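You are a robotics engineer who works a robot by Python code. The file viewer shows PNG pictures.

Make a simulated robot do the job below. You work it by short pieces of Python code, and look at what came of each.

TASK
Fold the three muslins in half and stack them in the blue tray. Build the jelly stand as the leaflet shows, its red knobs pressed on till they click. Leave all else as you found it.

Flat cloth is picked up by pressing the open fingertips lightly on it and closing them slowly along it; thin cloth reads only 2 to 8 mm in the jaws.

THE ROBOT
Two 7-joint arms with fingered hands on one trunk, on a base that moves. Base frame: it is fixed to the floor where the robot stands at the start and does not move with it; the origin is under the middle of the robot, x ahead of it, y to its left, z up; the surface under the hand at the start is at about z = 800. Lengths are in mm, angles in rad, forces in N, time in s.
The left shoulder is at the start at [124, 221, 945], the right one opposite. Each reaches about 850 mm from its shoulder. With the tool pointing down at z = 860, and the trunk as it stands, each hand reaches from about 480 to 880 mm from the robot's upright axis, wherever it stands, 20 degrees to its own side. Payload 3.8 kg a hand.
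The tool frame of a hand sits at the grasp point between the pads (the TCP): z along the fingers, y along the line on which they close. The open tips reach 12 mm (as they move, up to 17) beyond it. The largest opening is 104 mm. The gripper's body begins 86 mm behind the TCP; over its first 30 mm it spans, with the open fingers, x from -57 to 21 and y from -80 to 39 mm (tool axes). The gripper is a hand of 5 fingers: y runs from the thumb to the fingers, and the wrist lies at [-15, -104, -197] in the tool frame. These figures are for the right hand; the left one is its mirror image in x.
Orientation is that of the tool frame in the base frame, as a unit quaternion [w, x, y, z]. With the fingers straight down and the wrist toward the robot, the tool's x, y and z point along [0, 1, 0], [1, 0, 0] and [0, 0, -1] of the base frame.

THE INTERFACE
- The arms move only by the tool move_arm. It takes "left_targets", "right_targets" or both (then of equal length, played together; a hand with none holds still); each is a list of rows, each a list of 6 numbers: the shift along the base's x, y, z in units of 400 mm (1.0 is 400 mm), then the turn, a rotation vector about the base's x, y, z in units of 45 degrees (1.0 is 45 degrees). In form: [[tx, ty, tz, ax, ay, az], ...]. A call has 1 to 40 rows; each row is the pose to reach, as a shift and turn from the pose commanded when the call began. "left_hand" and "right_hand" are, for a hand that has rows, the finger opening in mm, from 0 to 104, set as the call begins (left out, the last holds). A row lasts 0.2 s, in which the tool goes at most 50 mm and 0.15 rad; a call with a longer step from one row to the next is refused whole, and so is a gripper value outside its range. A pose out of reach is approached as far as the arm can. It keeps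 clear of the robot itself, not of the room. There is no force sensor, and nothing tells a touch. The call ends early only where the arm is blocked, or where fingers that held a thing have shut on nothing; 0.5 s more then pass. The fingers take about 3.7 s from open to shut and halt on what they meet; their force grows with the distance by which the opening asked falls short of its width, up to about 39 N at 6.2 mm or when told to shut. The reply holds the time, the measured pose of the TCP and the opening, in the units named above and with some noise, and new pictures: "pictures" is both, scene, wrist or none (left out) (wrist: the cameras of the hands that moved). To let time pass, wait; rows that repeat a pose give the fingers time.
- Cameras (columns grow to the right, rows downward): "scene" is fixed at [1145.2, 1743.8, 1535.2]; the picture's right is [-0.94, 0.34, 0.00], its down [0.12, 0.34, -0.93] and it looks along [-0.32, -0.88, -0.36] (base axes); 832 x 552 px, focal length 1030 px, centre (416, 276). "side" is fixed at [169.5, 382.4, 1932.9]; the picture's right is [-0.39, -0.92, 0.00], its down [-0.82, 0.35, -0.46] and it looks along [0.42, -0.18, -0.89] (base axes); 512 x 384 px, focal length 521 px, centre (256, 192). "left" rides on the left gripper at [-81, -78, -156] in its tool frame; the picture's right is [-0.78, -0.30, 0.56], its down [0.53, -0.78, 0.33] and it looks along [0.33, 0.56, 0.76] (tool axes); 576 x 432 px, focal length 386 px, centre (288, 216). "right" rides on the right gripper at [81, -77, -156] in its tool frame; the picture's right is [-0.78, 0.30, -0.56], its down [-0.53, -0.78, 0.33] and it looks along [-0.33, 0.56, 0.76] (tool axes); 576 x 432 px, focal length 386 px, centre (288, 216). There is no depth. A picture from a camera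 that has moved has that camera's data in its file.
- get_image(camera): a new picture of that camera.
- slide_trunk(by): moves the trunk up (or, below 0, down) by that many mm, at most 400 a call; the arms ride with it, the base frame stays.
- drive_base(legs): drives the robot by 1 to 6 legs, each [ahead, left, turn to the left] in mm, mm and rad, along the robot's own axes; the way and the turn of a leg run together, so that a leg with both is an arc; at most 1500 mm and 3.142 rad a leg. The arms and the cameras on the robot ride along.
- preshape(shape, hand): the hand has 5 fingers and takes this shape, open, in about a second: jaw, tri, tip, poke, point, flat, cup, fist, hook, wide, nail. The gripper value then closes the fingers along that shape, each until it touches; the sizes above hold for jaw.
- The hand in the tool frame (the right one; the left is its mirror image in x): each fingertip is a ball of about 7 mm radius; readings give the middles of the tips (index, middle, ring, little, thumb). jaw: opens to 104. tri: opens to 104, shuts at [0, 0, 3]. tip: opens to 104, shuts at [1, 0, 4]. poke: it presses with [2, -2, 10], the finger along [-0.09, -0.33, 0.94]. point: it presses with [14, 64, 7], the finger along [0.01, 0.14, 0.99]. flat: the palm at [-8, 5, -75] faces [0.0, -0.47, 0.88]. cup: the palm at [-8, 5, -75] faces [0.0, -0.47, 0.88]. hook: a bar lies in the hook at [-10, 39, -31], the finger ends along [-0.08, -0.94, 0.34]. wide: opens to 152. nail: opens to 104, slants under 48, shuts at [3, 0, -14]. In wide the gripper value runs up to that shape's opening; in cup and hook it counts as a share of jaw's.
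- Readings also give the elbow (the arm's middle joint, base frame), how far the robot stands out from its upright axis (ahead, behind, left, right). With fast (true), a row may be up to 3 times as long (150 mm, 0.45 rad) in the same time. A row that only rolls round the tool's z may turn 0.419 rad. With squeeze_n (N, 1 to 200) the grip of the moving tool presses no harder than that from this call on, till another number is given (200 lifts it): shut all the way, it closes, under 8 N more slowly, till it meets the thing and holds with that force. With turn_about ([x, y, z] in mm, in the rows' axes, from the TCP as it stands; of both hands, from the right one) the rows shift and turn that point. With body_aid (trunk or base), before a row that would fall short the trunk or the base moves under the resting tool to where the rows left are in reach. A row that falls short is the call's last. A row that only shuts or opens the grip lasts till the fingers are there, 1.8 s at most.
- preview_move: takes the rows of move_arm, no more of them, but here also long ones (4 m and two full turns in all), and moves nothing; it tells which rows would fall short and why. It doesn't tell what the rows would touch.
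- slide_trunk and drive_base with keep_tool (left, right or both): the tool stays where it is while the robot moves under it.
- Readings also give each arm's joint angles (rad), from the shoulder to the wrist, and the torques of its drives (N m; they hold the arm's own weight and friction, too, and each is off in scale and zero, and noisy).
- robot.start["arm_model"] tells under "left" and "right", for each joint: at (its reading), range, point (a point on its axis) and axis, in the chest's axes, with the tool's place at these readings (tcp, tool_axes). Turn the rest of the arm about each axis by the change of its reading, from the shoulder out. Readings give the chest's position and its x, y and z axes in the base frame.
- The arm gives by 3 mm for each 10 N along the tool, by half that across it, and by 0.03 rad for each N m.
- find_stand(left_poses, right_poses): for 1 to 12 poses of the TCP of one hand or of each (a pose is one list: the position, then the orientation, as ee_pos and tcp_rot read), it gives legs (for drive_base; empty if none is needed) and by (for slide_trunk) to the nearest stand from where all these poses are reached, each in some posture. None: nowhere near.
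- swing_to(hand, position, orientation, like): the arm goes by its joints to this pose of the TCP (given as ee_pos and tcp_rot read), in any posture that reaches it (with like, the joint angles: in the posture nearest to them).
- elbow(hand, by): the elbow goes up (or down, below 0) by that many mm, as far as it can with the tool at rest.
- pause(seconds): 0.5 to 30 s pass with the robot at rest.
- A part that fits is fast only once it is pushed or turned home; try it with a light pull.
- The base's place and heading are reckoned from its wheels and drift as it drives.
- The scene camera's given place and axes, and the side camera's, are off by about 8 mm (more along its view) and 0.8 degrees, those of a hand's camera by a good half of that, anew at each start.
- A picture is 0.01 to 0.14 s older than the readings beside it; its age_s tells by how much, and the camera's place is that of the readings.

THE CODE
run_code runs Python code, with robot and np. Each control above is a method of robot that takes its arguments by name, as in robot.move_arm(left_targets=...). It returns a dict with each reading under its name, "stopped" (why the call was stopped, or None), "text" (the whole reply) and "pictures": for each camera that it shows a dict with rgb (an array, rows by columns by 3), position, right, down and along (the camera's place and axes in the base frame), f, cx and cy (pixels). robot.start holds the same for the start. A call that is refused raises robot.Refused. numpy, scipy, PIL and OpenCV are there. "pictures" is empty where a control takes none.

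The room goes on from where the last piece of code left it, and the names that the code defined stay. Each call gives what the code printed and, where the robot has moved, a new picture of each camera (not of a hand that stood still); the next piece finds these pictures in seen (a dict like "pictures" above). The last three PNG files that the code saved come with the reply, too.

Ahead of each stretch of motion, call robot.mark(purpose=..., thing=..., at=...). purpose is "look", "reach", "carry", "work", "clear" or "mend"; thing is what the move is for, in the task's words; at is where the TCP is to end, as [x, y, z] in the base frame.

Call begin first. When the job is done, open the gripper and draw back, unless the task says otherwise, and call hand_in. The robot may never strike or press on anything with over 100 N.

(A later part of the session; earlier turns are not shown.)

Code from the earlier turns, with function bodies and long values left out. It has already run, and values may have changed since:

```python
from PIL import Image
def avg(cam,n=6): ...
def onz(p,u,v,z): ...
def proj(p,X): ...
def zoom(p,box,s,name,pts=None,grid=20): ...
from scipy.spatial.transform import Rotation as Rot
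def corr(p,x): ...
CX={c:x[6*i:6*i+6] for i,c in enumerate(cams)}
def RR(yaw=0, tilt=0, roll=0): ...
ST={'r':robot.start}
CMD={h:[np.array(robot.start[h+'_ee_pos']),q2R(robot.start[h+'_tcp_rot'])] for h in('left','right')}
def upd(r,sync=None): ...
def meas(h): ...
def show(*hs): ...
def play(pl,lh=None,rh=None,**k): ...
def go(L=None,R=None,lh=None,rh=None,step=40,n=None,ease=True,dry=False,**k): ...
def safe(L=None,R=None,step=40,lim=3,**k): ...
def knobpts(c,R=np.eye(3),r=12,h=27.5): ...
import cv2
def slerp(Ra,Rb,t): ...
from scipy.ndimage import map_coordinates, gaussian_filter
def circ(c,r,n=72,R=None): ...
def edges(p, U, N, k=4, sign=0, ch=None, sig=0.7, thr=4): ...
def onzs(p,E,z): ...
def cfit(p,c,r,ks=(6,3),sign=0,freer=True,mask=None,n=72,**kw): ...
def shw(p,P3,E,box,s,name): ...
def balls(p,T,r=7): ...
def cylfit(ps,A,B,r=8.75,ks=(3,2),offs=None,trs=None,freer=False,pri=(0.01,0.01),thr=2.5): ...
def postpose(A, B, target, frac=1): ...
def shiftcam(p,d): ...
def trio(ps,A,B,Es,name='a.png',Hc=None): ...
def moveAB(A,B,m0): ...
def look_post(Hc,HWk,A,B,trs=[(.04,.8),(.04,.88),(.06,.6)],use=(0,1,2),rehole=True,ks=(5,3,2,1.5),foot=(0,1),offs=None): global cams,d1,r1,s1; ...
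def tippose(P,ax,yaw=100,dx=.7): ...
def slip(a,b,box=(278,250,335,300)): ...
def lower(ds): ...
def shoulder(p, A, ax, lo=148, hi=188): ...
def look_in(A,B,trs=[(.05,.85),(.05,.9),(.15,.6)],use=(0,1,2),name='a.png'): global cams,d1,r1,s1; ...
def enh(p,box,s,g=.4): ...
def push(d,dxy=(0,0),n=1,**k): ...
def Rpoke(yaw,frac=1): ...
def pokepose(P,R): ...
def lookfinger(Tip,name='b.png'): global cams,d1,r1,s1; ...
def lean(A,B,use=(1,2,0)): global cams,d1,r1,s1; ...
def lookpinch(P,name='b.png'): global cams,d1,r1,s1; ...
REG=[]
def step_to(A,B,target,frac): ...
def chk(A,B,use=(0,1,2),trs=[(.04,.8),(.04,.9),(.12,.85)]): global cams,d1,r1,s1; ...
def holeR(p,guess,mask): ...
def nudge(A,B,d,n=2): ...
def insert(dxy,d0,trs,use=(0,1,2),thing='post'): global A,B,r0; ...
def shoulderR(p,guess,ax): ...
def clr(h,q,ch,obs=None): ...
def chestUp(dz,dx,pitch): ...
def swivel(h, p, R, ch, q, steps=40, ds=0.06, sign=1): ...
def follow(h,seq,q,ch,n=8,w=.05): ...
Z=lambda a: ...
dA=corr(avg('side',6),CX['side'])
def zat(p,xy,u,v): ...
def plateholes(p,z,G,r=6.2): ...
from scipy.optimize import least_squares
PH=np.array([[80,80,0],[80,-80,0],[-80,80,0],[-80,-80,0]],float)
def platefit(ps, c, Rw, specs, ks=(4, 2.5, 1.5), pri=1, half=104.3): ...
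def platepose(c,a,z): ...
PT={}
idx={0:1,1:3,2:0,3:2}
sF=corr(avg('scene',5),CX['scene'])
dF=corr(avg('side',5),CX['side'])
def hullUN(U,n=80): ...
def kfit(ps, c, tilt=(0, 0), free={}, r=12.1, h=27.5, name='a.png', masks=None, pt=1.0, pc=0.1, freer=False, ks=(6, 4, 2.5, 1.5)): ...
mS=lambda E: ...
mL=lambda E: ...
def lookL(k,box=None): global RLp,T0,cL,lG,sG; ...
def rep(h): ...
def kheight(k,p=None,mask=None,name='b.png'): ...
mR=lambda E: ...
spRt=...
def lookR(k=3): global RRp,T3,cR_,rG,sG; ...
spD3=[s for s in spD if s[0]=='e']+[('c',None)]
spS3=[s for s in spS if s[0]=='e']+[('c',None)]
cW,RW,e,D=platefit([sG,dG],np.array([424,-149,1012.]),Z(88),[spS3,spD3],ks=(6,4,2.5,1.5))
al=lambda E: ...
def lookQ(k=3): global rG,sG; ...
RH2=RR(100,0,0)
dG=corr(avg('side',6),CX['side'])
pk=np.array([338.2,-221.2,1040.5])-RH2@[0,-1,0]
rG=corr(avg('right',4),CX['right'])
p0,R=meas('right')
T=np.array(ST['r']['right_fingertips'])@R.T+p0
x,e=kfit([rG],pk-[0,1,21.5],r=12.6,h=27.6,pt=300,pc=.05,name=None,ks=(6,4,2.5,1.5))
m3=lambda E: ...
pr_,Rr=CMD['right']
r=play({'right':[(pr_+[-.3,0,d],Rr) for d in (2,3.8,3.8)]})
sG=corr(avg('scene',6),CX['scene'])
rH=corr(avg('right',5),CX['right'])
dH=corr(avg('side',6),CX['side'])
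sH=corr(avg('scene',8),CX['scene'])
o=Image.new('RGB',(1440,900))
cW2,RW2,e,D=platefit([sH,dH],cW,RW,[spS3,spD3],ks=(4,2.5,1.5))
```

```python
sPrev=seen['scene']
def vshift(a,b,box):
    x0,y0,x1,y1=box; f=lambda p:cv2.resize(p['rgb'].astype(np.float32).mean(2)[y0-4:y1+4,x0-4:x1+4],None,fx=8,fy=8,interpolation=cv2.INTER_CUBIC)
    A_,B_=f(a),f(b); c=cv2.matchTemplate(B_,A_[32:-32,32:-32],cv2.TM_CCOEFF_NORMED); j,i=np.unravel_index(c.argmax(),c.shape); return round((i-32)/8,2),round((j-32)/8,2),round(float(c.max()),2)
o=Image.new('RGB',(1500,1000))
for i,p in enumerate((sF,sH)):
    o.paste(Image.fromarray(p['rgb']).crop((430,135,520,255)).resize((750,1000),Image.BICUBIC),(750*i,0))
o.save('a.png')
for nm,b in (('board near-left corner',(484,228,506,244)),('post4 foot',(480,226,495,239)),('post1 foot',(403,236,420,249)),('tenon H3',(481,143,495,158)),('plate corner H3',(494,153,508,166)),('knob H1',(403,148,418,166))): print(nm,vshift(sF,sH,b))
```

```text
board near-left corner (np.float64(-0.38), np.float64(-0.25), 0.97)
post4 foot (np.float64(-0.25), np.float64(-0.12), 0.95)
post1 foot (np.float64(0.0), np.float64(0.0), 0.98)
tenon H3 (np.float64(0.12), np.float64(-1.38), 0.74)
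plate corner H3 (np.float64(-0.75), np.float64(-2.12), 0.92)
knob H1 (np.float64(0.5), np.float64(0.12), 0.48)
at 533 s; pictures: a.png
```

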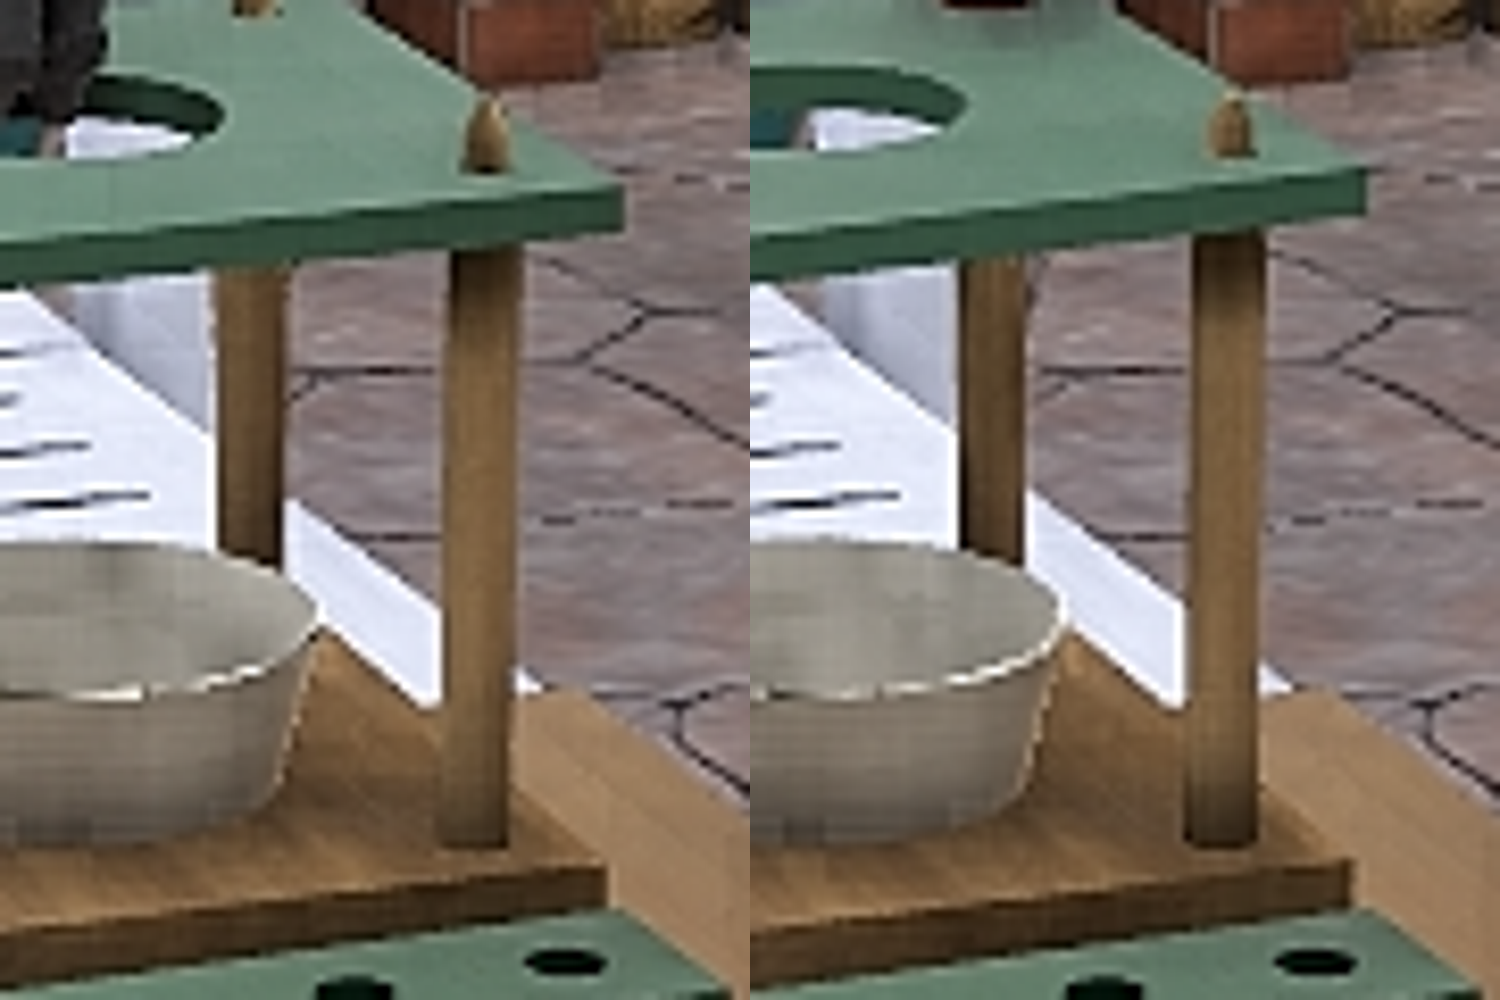

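```python
rH=corr(avg('right',12),CX['right'])
def unwrap(p,c,zs,angs,r=9.0):
    P=np.array([[[c[0]+r*np.cos(a),c[1]+r*np.sin(a),z] for a in angs] for z in zs]); U=proj(p,P.reshape(-1,3)); g=p['rgb'].astype(float).mean(2)
    return map_coordinates(g,[U[:,1],U[:,0]],order=3).reshape(len(zs),len(angs))
out=[]
for p in (rG,rH):
    g=onz(p,161,326.5,850.5); c_,rr,res,E=cfit(p,np.array(g),9.4,ks=(3,2),sign=1,n=60,freer=False,mask=lambda E:E[:,0]<160); print(c_,res,len(E))
    a0=np.arctan2(*(p['position'][:2]-c_[:2])[::-1]); I=unwrap(p,c_,np.arange(852,925,.25),a0+np.linspace(-1.1,1.1,90)); I=I/gaussian_filter(I,(30,14)); out.append(I)
im=np.hstack([np.clip((I[::-1]-1)*1500+128,0,255) for I in out]).astype(np.uint8); Image.fromarray(im).resize((im.shape[1]*4,im.shape[0]*3),Image.BICUBIC).save('a.png')
for s in range(-16,17,4): print(s/4,round(float(np.corrcoef(out[0][40:-40,8:-8].ravel(),out[1][40+s:out[1].shape[0]-40+s,8:-8].ravel())[0,1]),3))
o=Image.new('RGB',(1600,700)); 
for i,p in enumerate((rG,rH)):
    a=np.array(Image.fromarray(p['rgb']).crop((135,290,215,360)).resize((800,700),Image.BICUBIC)).astype(float); o.paste(Image.fromarray(np.clip((a-a.mean((0,1)))*2.5+128,0,255).astype(np.uint8)),(800*i,0))
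o.save('b.png')
```

```text
[ 337.3 -217.5  850.5] 0.15 27
[ 337.8 -217.5  850.5] 0.11 24
-4.0 0.546
-3.0 0.58
-2.0 0.592
-1.0 0.592
0.0 0.593
1.0 0.601
2.0 0.605
3.0 0.591
4.0 0.565
at 533 s; pictures: a.png, b.png
```

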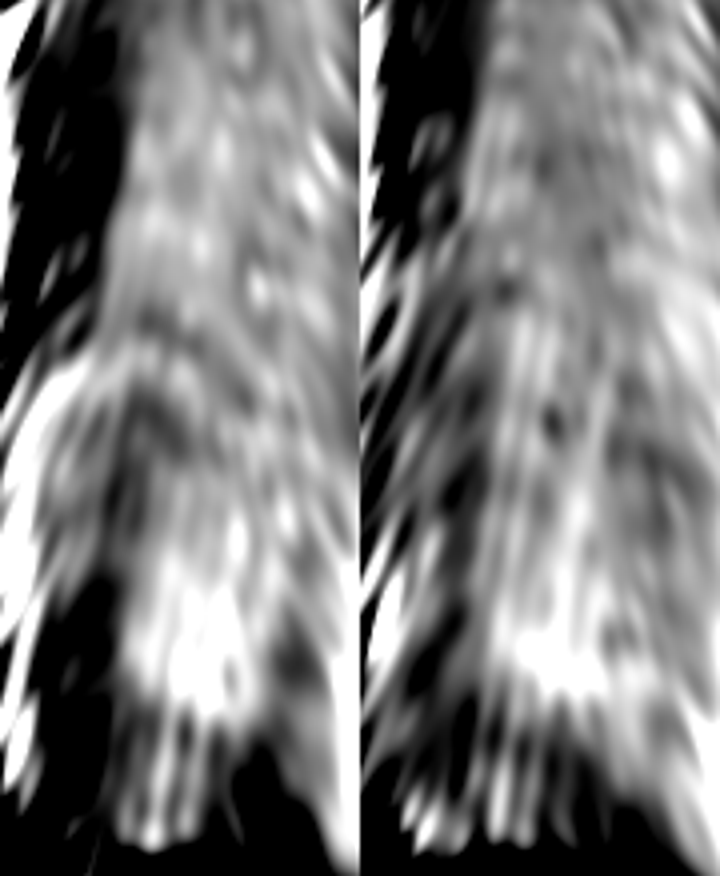

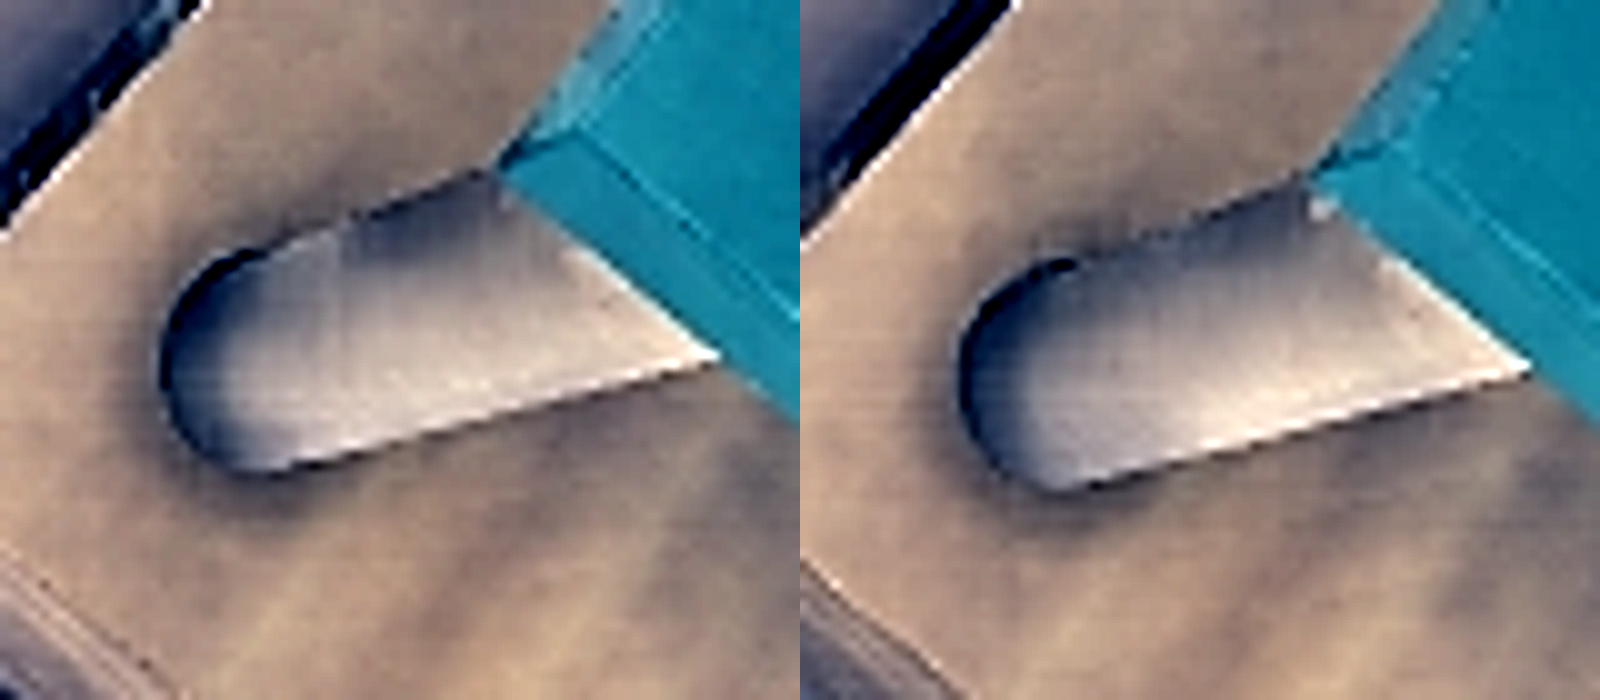

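```python
def posts_now(s_,d_,tops=None,name='a.png'):
    out={};Ea=[[],[]]
    for k,trs in ((0,[(.08,.8),(.08,.55)]),(1,[(.08,.75),(.03,.25)]),(2,[(.08,.8),(.08,.55)]),(3,[(.3,.75),(.03,.25)])):
        c0=(REG[k][0]+REG[k][1])/2; cs=[shiftcam(s_,c0-REG[k][0]),shiftcam(d_,c0-REG[k][1])]
        tp=(c0[:2] if tops is None else tops[k][:2])
        xx,res_,Es=cylfit(cs,np.r_[(c0[:2]+tp)/2,844],np.r_[tp,999],r=9.05,ks=(3,2,1.5),trs=trs)
        print(k,'foot',(xx[:2]-c0[:2]).round(1),'top',(xx[2:4]-c0[:2]).round(1),res_); out[k]=xx
        for i in (0,1): Ea[i].append(np.vstack(Es[i]))
    a=shw(s_,[circ(REG[0][0],9.4,12)],np.vstack(Ea[0]),(365,115,515,260),5.5,None); b=shw(d_,[circ(REG[k][1],9.4,16) for k in range(4)],np.vstack(Ea[1]),(362,150,512,305),5.2,None)
    o=Image.new('RGB',(1610,810)); o.paste(a,(0,0)); o.paste(b,(830,0)); o.save(name); return out
print('when the plate was set'); posts_now(sF,dF,name='b.png')
print('now'); posts_now(sH,dH,{k:cW2+RW2@PH[idx[k]] for k in range(4)})
for nm,b in (('board corner H3',(400,288,416,304)),('board corner H1',(361,208,374,224)),('rack hole',(375,285,390,299)),('bowl',(402,222,412,250))): print(nm,vshift(dF,dH,b))
```

```text
when the plate was set
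0 foot [-0.3  0.7] top [ 0.7 -0.4] 0.1
1 foot [0.3 1. ] top [ 0.1 -1.5] 0.11
2 foot [-0.8 -0.9] top [2.8 4.5] 0.15
3 foot [ 0.9 -0.9] top [-0.  -3.7] 0.09
now
0 foot [-0.6  0.3] top [0.6 0. ] 0.16
1 foot [ 2.1 -0.2] top [2.3 0.3] 0.12
2 foot [ 0.8 -2.4] top [-0.6 -3.3] 0.13
3 foot [ 2.9 -3.5] top [ 1.  -6.3] 0.16
board corner H3 (np.float64(0.5), np.float64(-0.12), 0.92)
board corner H1 (np.float64(0.12), np.float64(0.12), 0.98)
rack hole (np.float64(0.0), np.float64(0.0), 1.0)
bowl (np.float64(0.38), np.float64(-0.25), 0.73)
at 533 s; pictures: b.png, a.png
```

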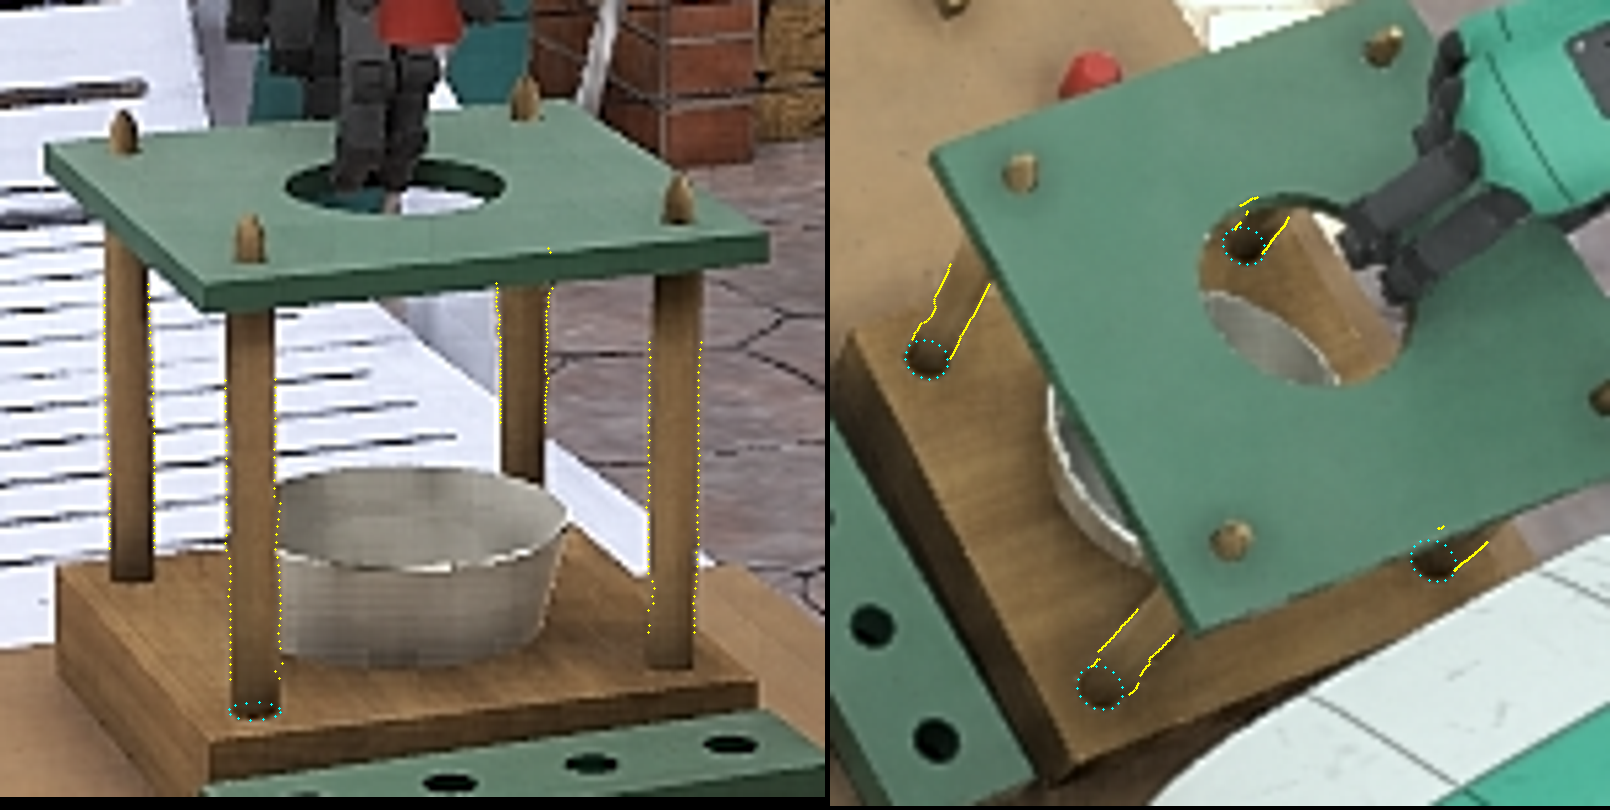

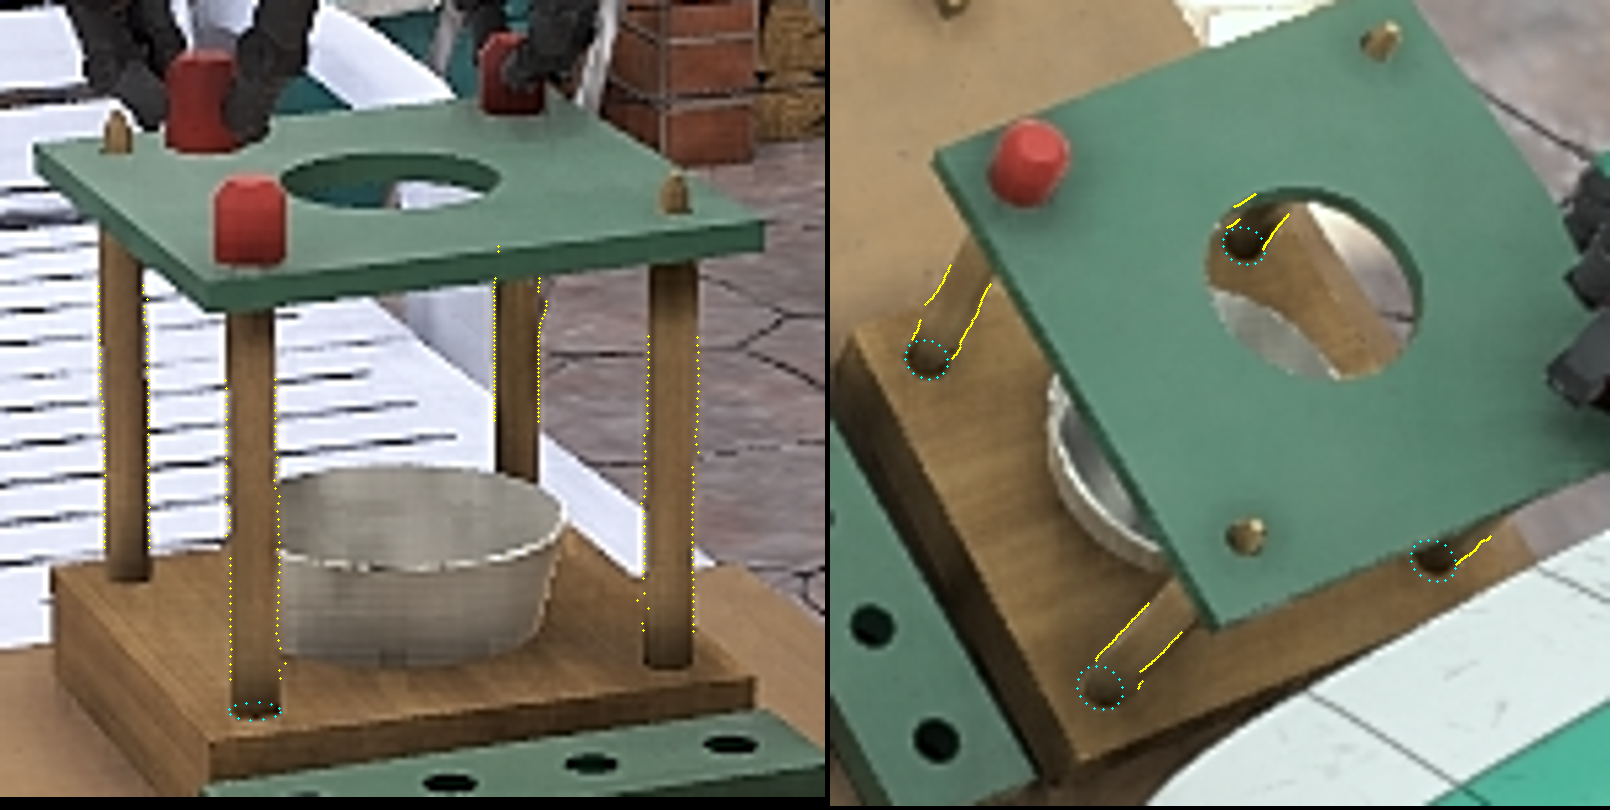

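```python
rUp=corr(avg('right',16),CX['right']); rUpR=ST['r']
robot.mark(purpose='work',thing='red knob',at=[338,-220,1039])
pr_,Rr=CMD['right']
r=play({'right':[(pr_+[.12*d,0,-d],Rr) for d in (2.5,5,7.5)]}); rep('right')
rDn=corr(avg('right',16),CX['right']); sG=corr(avg('scene',6),CX['scene']); dG2=corr(avg('side',6),CX['side']); kheight(3,mask=m3,name=None)
o=Image.new('RGB',(1600,700)); 
for i,p in enumerate((rUp,rDn)):
    a=np.array(Image.fromarray(p['rgb']).crop((140,295,220,365)).resize((800,700),Image.BICUBIC)).astype(float).mean(2); a=a-gaussian_filter(a,25); o.paste(Image.fromarray(np.clip(a*9+128,0,255).astype(np.uint8)),(800*i,0))
o.save('b.png')
cW3,RW3,e,D=platefit([sG,dG2],cW2,RW2,[spS3,spD3],ks=(4,2.5,1.5)); print(cW3.round(1),Rot.from_matrix(RW3@Z(-87.2)).as_euler('xyz',degrees=True).round(2),e,[(cW3+RW3@PH[idx[k]]).round(1) for k in range(4)])
```

```text
None right [ 338.  -220.1 1039.2] dev [-0.2  0.1  2.4] gap 16.6 F [-0.5 -0.6  5.3] [[9.5, 12.9, 3.8], [-9.3, 15.7, 4.5], [0.1, -17.1, 2.4]]
knob 3 side 1.6  above plate 0.3 mm 0.07
[ 424.2 -151.6 1012.3] [-0.25 -0.04  1.8 ] 0.13 [array([ 505.5,  -73. , 1012.1]), array([ 502.8, -233. , 1012.8]), array([ 345.6,  -70.2, 1011.9]), array([ 342.8, -230.2, 1012.6])]
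at 534 s; pictures: scene, right, side, b.png
```

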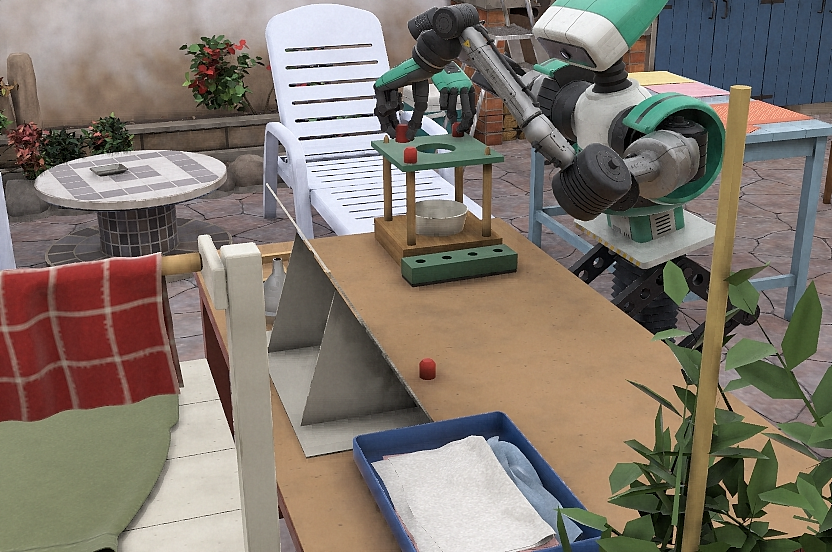

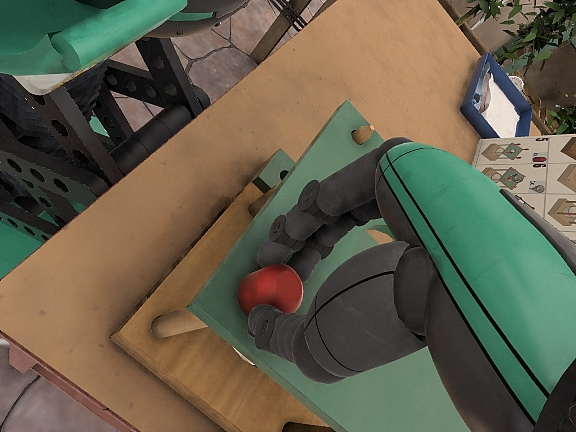

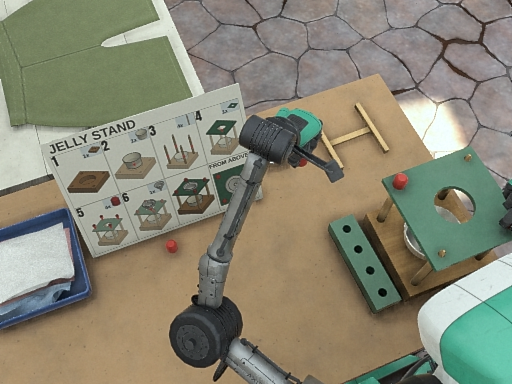

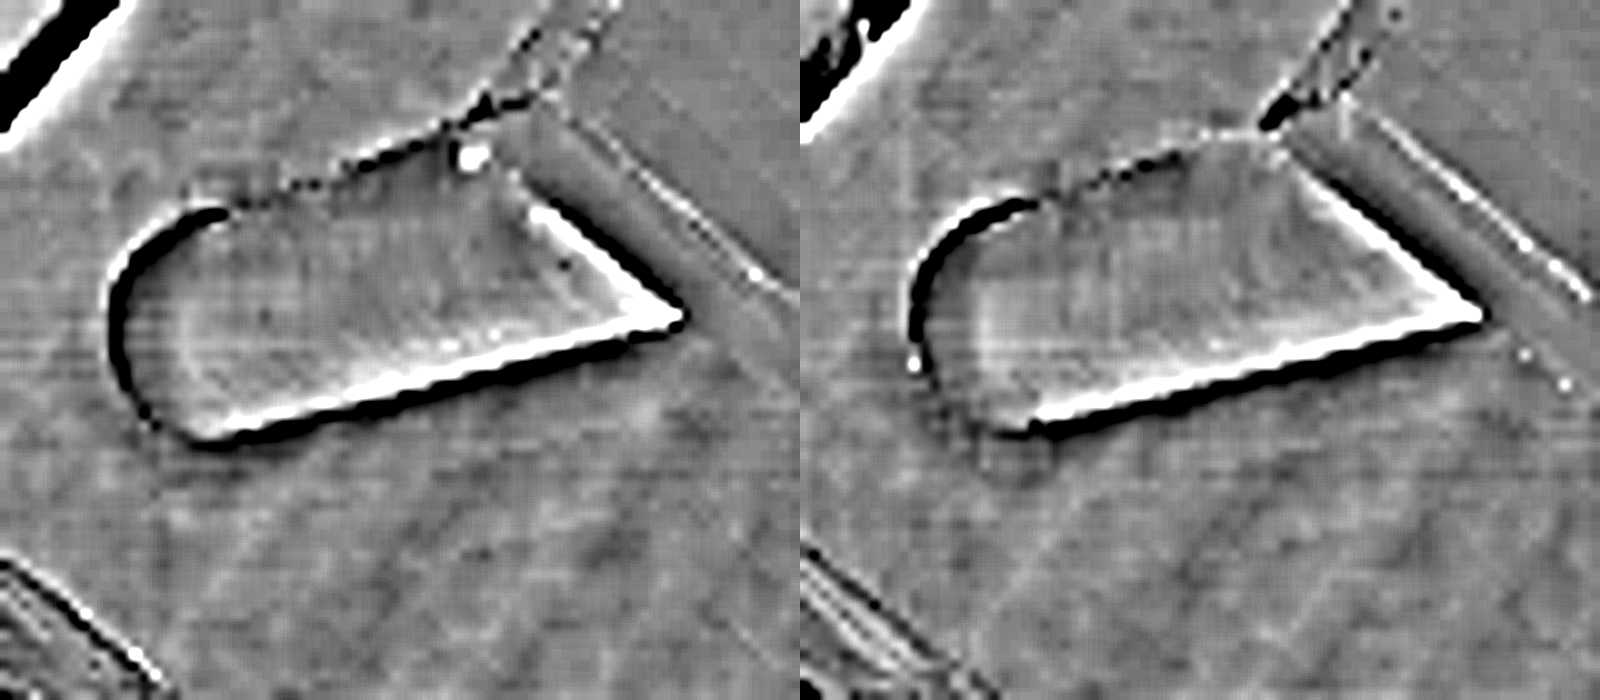

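```python
pr_,Rr=CMD['right']
r=play({'right':[(pr_+[.3,0,-2.5],Rr)]*2}); rep('right')
def st():
    global sG
    sG=corr(avg('scene',8),CX['scene']); kheight(3,mask=m3,name=None); print('  tq',ST['r']['right_joint torques'])
st()
for d in (6.0,1.3):
    pr_,Rr=CMD['right']; r=play({'right':[(pr_+[-.13*d,0,d*t],Rr) for t in ((.6,1) if d>3 else (1,))]}); dv=rep('right'); st()
```

```text
None right [ 337.8 -219.9 1038.8] dev [-0.7  0.3  4.5] gap 16.8 F [-0.2 -0.2  9.2] [[9.5, 12.9, 3.8], [-8.3, 14.9, 2.5], [-0.1, -19.3, 2.5]]
knob 3 side 1.7  above plate 0.3 mm 0.05
  tq [2.64, -2.66, 3.46, -0.81, -0.26, -0.03, -0.32]
None right [ 337.9 -220.6 1039.6] dev [ 0.2 -0.4 -0.7] gap 16.8 F [ 0.7  1.3 -2.1] [[9.5, 12.9, 3.8], [-8.8, 15.6, 4.0], [0.2, -17.2, 3.1]]
knob 3 side 1.6  above plate 0.3 mm 0.07
  tq [5.5, -2.96, 5.74, -2.48, 0.59, 0.21, -0.16]
None right [ 337.3 -220.2 1040.7] dev [-0.3  0.  -0.9] gap 16.8 F [ 0.5  0.8 -3. ] [[9.5, 12.9, 3.8], [-8.8, 15.6, 4.0], [0.2, -17.2, 3.1]]
knob 3 side 1.9  above plate 0.7 mm 0.03
  tq [5.53, -2.79, 5.94, -2.67, 0.75, 0.39, -0.16]
at 535 s; pictures: scene, side
```

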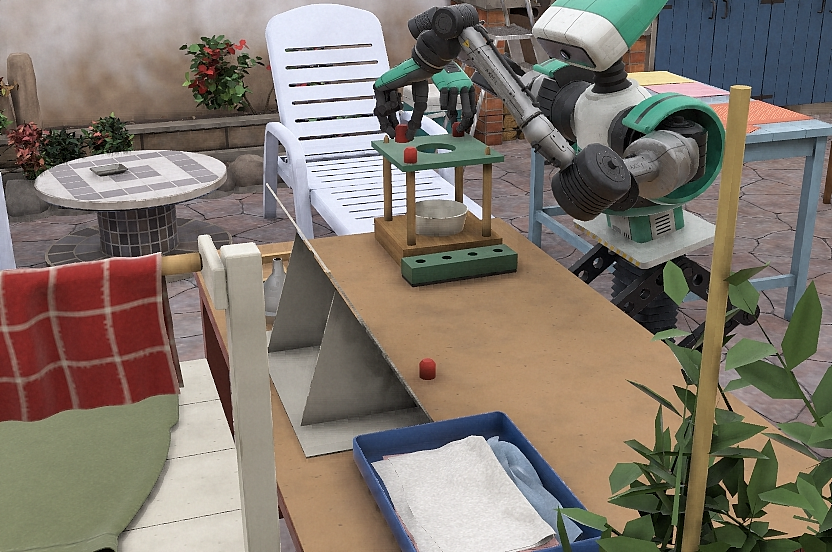

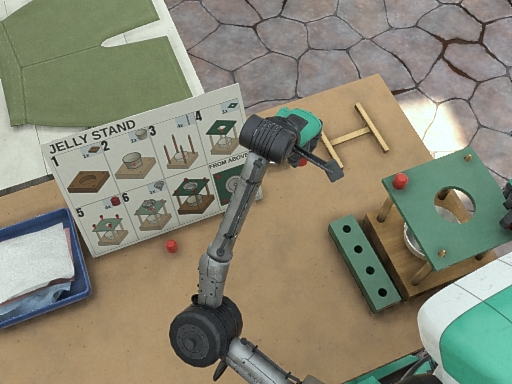

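```python
for d in (3.0,2.5):
    pr_,Rr=CMD['right']; r=play({'right':[(pr_+[.1*d*t,0,d*t],Rr) for t in (.6,1)]}); dv=rep('right'); st()
    if dv[2]<-2.2: break
dH=corr(avg('side',6),CX['side'])
cW3,RW3,e,D=platefit([sG,dH],cW2,RW2,[spS3,spD3],ks=(5,4,2.5,1.5)); print(cW3.round(1),Rot.from_matrix(RW3@Z(-87.2)).as_euler('xyz',degrees=True).round(2),e,[(cW3+RW3@PH[idx[k]]).round(1) for k in range(4)])
kheight(0,mask=al,name=None)
zoom(sG,(365,105,525,265),6,'a.png',grid=0)
```

```text
None right [ 337.9 -220.7 1044.1] dev [ 0.  -0.5 -0.5] gap 16.8 F [ 0.3  0.2 -3.4] [[9.5, 12.9, 3.8], [-8.8, 15.6, 4.0], [0.8, -18.9, 3.3]]
knob 3 side 1.8  above plate 4.7 mm 0.04
  tq [5.87, -3.18, 6.17, -2.44, 0.72, 0.51, -0.16]
None right [ 338.4 -220.6 1045.9] dev [ 0.3 -0.4 -1.2] gap 16.8 F [ 0.3  0.4 -3.8] [[9.5, 12.9, 3.8], [-8.8, 15.6, 4.0], [0.2, -17.8, 2.7]]
knob 3 side 1.4  above plate 6.3 mm 0.06
  tq [5.88, -3.0, 6.26, -2.55, 0.76, 0.52, -0.15]
[ 424.9 -151.5 1015.3] [-0.7   1.46  1.86] 0.14 [array([ 506.1,  -72.8, 1012.3]), array([ 503.6, -232.8, 1014.4]), array([ 346.2,  -70.2, 1016.2]), array([ 343.6, -230.2, 1018.4])]
knob 0 side 0.0  above plate 0.4 mm 0.03
at 537 s; pictures: scene, right, side, a.png
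```

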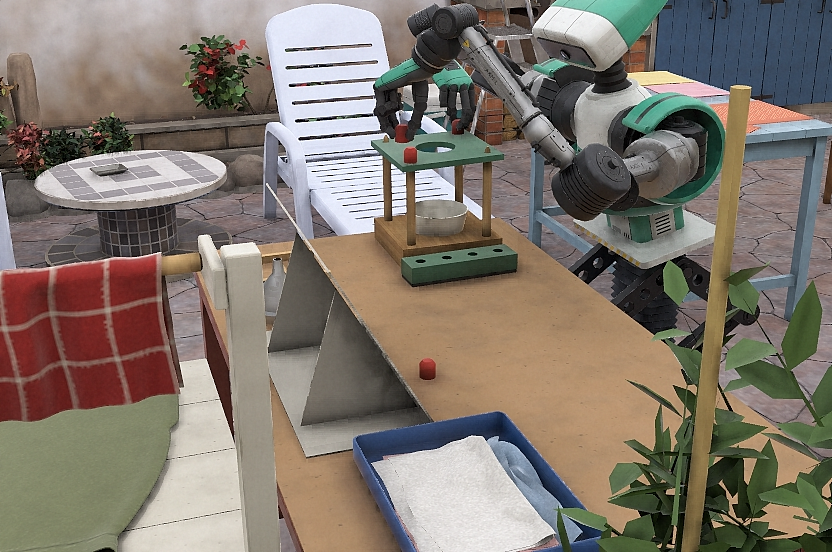

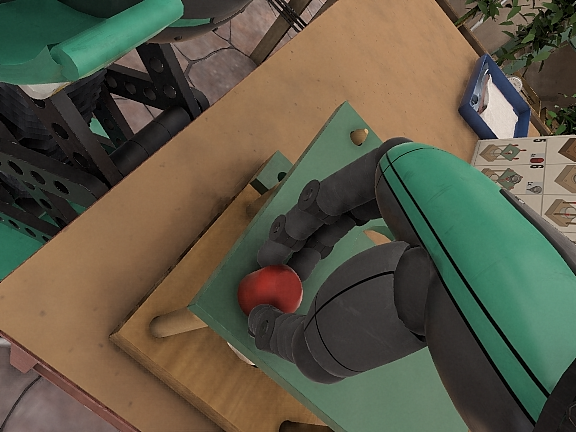

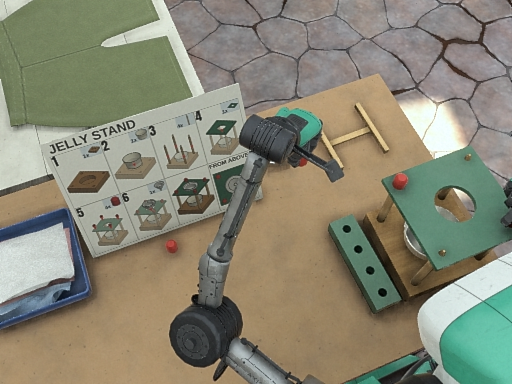

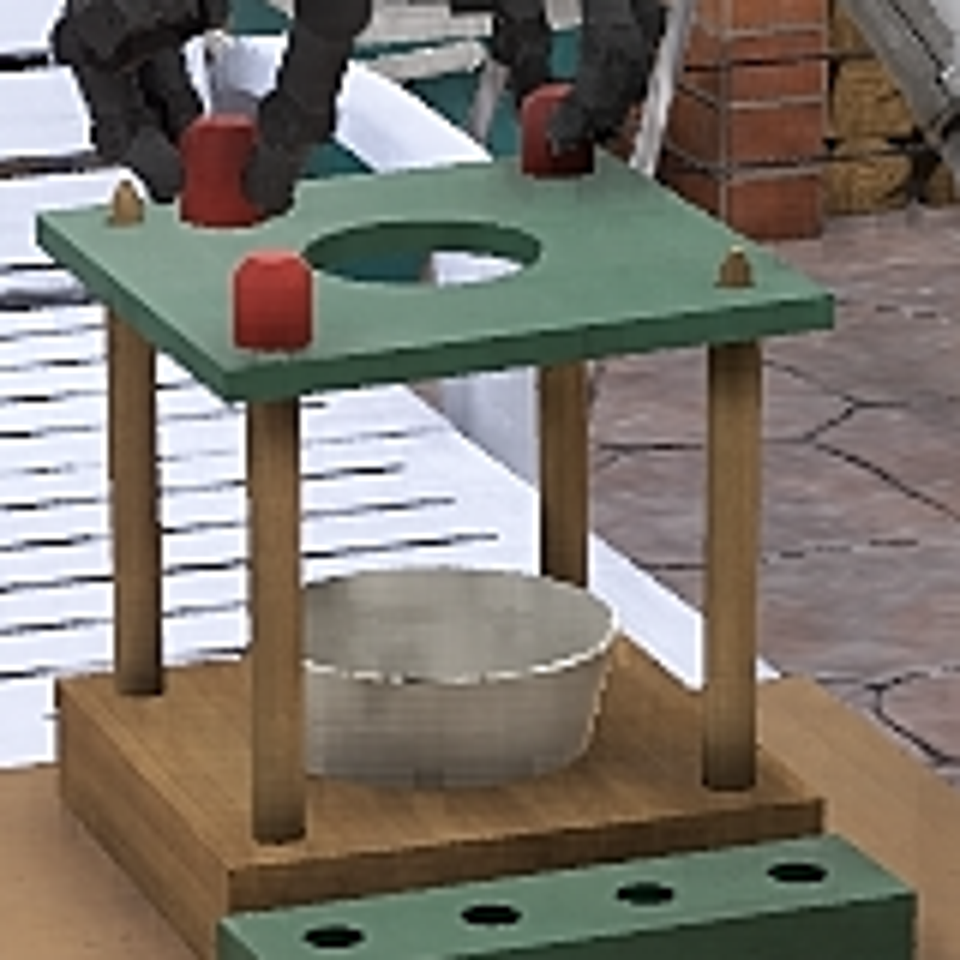

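```python
def campose(h,p,R):
    pos,rt,dn,al_=((-81,-78,-156),(-.78,-.3,.56),(.53,-.78,.33),(.33,.56,.76)) if h=='left' else ((81,-77,-156),(-.78,.3,-.56),(-.53,-.78,.33),(-.33,.56,.76))
    return dict(position=p+R@np.array(pos,float),right=R@np.array(rt),down=R@np.array(dn),along=R@np.array(al_),f=386,cx=288,cy=216)
tg=np.array([[343,-228,1000],[345,-68,1000],[503,-230,1000],[506,-70,1000],[343,-228,850]],float)
for yaw,tilt,p in ((-85,50,(530,75,945)),(-90,52,(520,70,950)),(-80,48,(500,70,945)),(-75,48,(490,70,945))):
    R=RR(yaw,tilt,0); p=np.array(p,float); c=campose('left',p,R); print(yaw,tilt,c['position'].round(),proj(c,tg).round().tolist())
    pl_,Rl=CMD['left']; Lw=[(np.array([550,125,1030.]),slerp(Rl,R,.55)),(p,R)]; print(safe(Lw,None))
```

```text
-85 50 [435. 237. 986.] [[490.0, 21.0], [532.0, -20.0], [357.0, 118.0], [326.0, 134.0], [573.0, 144.0]]
clear {} ikerr {'left': np.float64(0.0)} {'left': array([ 0.69,  0.66, -0.34,  1.85,  2.09, -1.09, -1.05])}
True
-90 52 [439. 241. 985.] [[463.0, 59.0], [501.0, 22.0], [339.0, 148.0], [311.0, 160.0], [543.0, 175.0]]
clear {} ikerr {'left': np.float64(0.0)} {'left': array([ 0.7 ,  0.62, -0.33,  1.81,  2.13, -1.17, -1.08])}
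True
-80 48 [391. 222. 991.] [[484.0, 12.0], [507.0, -11.0], [349.0, 113.0], [303.0, 143.0], [568.0, 141.0]]
clear {} ikerr {'left': np.float64(0.0)} {'left': array([ 0.57,  0.78, -0.31,  2.06,  2.02, -0.92, -0.94])}
True
-75 48 [368. 211. 991.] [[503.0, -2.0], [513.0, -17.0], [360.0, 105.0], [306.0, 141.0], [591.0, 135.0]]
clear {} ikerr {'left': np.float64(0.0)} {'left': array([ 0.49,  0.85, -0.29,  2.17,  1.97, -0.79, -0.88])}
True
at 537 s; pictures: scene, side
```

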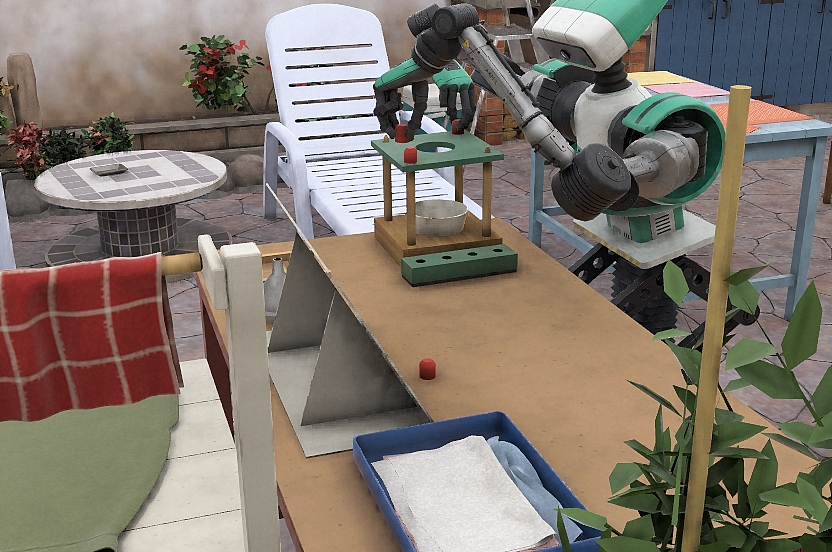

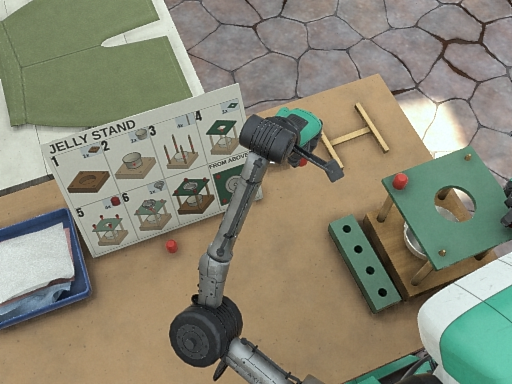

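```python
R=RR(-92,50,0); p=np.array([515,68,940.]); pl_,Rl=CMD['left']; Lback=(pl_.copy(),Rl.copy()); Lw=[(np.array([550,115,1030.]),slerp(Rl,R,.55)),(p,R)]
if safe(Lw,None):
    robot.mark(purpose='look',thing='jelly stand',at=list(p))
    r=go(L=Lw); show('left','right')
    lU=corr(avg('left',10),CX['left']); U=proj(lU,tg); print(U.round())
    ims=[Image.fromarray(lU['rgb']).crop((int(u)-30,int(v)-30,int(u)+30,int(v)+30)).resize((420,420),Image.BICUBIC) for u,v in U[:4]]
    o=Image.new('RGB',(1700,420)); [o.paste(a,(426*i,0)) for i,a in enumerate(ims)]; o.save('a.png')
```

```text
clear {} ikerr {'left': np.float64(0.0)} {'left': array([ 0.72,  0.62, -0.36,  1.8 ,  2.12, -1.2 , -1.09])}
left [514.5  67.4 940.6] ypr [-91.4  50.6  -0.5] gap 15.8 dev [-0.5 -0.6  0.6] q [0.7, 0.595, -0.333, 1.805, 2.101, -1.22, -1.075] tq [10.07, 1.93, 8.21, 5.06, 1.21, 0.25, 0.1] elbow [252.0, 398.9, 865.2]
right [ 338.5 -220.5 1046.1] ypr [99.8  0.1 -0.1] gap 16.8 dev [ 0.4 -0.3 -1. ] q [2.185, 1.595, -1.361, 2.227, 2.491, -1.642, -0.867] tq [5.34, -2.78, 5.91, -2.4, 0.76, 0.39, -0.19] elbow [136.1, -492.0, 1087.0]
base [39.7, 20.1, 0.001] chest [78.0, 21.4, 1081.8] t 538.9
[[441.  51.]
 [476.  11.]
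 [320. 140.]
 [290. 150.]
 [517. 166.]]
at 539 s; pictures: scene, left, side, a.png
```

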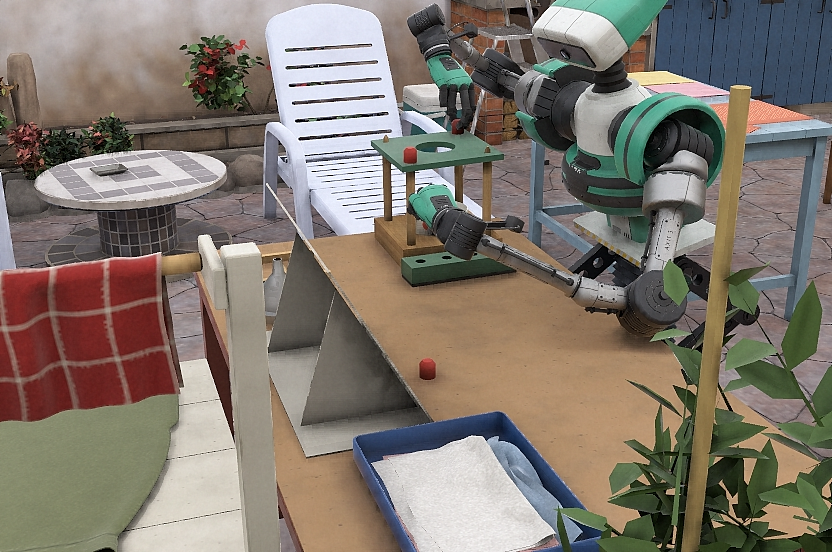

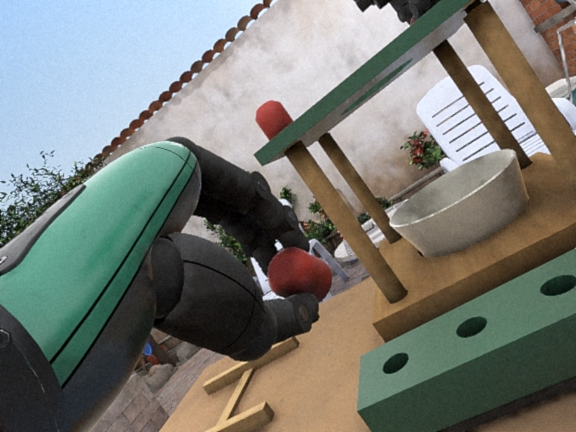

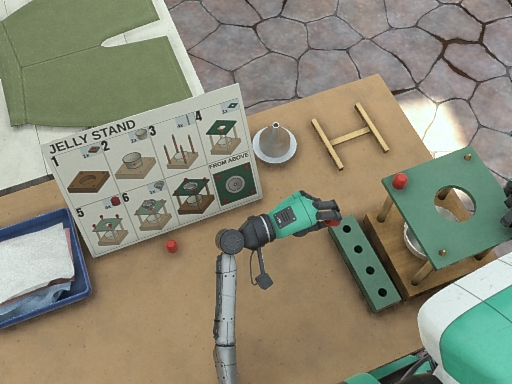

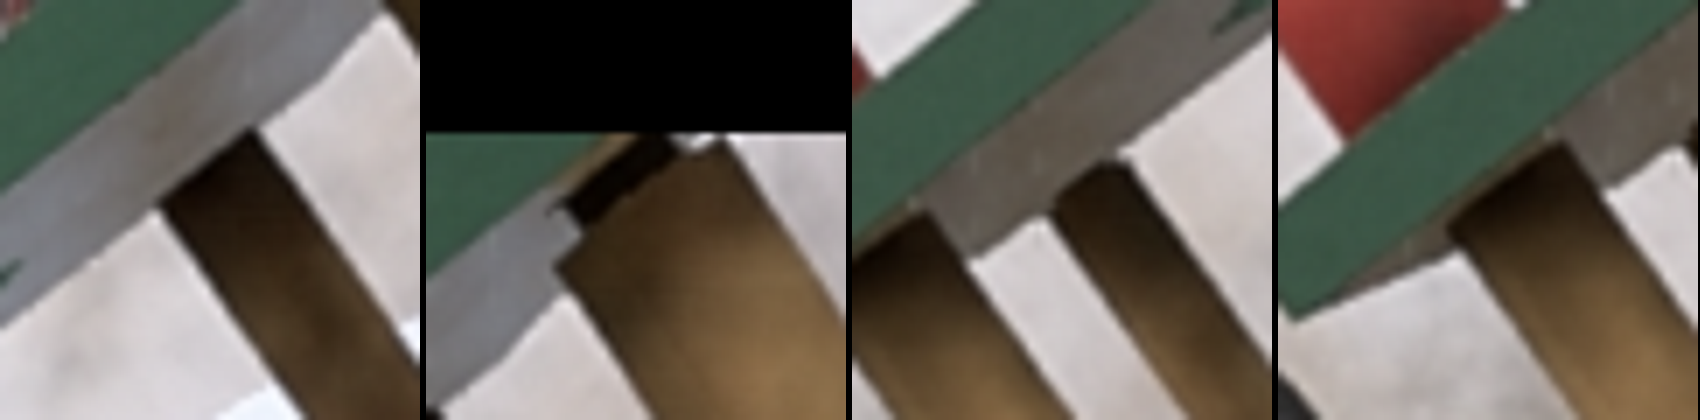

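```python
dH=corr(avg('side',10),CX['side']); sH=corr(avg('scene',8),CX['scene']); rH=corr(avg('right',6),CX['right'])
def linefit(p,a,b,k=2.5,n=30):
    a=np.array(a,float);b=np.array(b,float)
    for it in range(3):
        U=proj(p,np.linspace(a,b,n)); T=np.gradient(U,axis=0); N=np.c_[T[:,1],-T[:,0]]; N/=np.linalg.norm(N,axis=1)[:,None]
        E,ok=edges(p,U,N,k if it==0 else 1.5,0,thr=2); P=onzs(p,E[ok],a[2])[:,:2]; d=(b-a)[:2]/np.linalg.norm((b-a)[:2]); nn=np.array([-d[1],d[0]])
        t=(P-a[:2])@d; w=(P-a[:2])@nn; s=least_squares(lambda x:w-x[0]-x[1]*t,[0,0],loss='cauchy',f_scale=.3); L=np.linalg.norm((b-a)[:2])
        a=a+np.r_[nn*s.x[0],0]; b=b+np.r_[nn*(s.x[0]+s.x[1]*L),0]
    return a.round(1),b.round(1),round(float(np.degrees(np.arctan2(*(b-a)[1::-1]))),2),int(ok.sum()),round(float(np.median(np.abs(s.fun))),2),E[ok]
for nm,p in (('empty',dA),('set',dF),('after poke',dG),('now',dH)):
    a=onz(p,366.2,214,844); b=onz(p,409,296,844); o1=linefit(p,a+(b-a)*.05,a+(b-a)*.95)
    c=onz(p,413,295.3,844); d=onz(p,448,279.5,844); o2=linefit(p,c,d)
    print(nm,o1[:5],o2[2:5])
for k,c0 in ((0,(504,-69)),(1,(499,-229)),(2,(345,-64)),(3,(340,-224))):
    A_=np.r_[c0,846.];B_=np.r_[np.array(c0)+(cW3+RW3@PH[idx[k]])[:2]-REG[k][0][:2],995.]
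    xx,res_,Es=cylfit([lU],A_,B_,r=9.05,ks=(7,5,3,2,1.5),trs=[(.05,.95) if k!=3 else (.3,.95)],pri=(1,.01))
    v=(np.r_[xx[:2],846]-lU['position'])[:2]; v/=np.linalg.norm(v); n_=np.array([-v[1],v[0]]); print(k,'across-view lean mm',round(float((xx[2:4]-xx[:2])@n_),1),n_.round(2),res_)
```

```text
empty (array([518.9, -47.3, 844. ]), array([333.6, -39.1, 844. ]), 177.45, 30, 0.13) (-92.58, 30, 0.09)
set (array([518.9, -47.4, 844. ]), array([333.6, -39.1, 844. ]), 177.43, 30, 0.13) (-92.7, 30, 0.16)
after poke (array([518.8, -47.4, 844. ]), array([333.5, -41. , 844. ]), 178.0, 30, 0.17) (-92.15, 30, 0.12)
now (array([518.8, -47.5, 844. ]), array([333.5, -41. , 844. ]), 177.98, 30, 0.16) (-92.08, 30, 0.1)
0 across-view lean mm 0.0 [0.98 0.2 ] 0.07
1 across-view lean mm 1.3 [0.99 0.12] 0.05
2 across-view lean mm 0.3 [ 0.96 -0.29] 0.1
3 across-view lean mm 2.8 [ 0.98 -0.21] 0.04
at 539 s; pictures: none, as the robot has not moved
```

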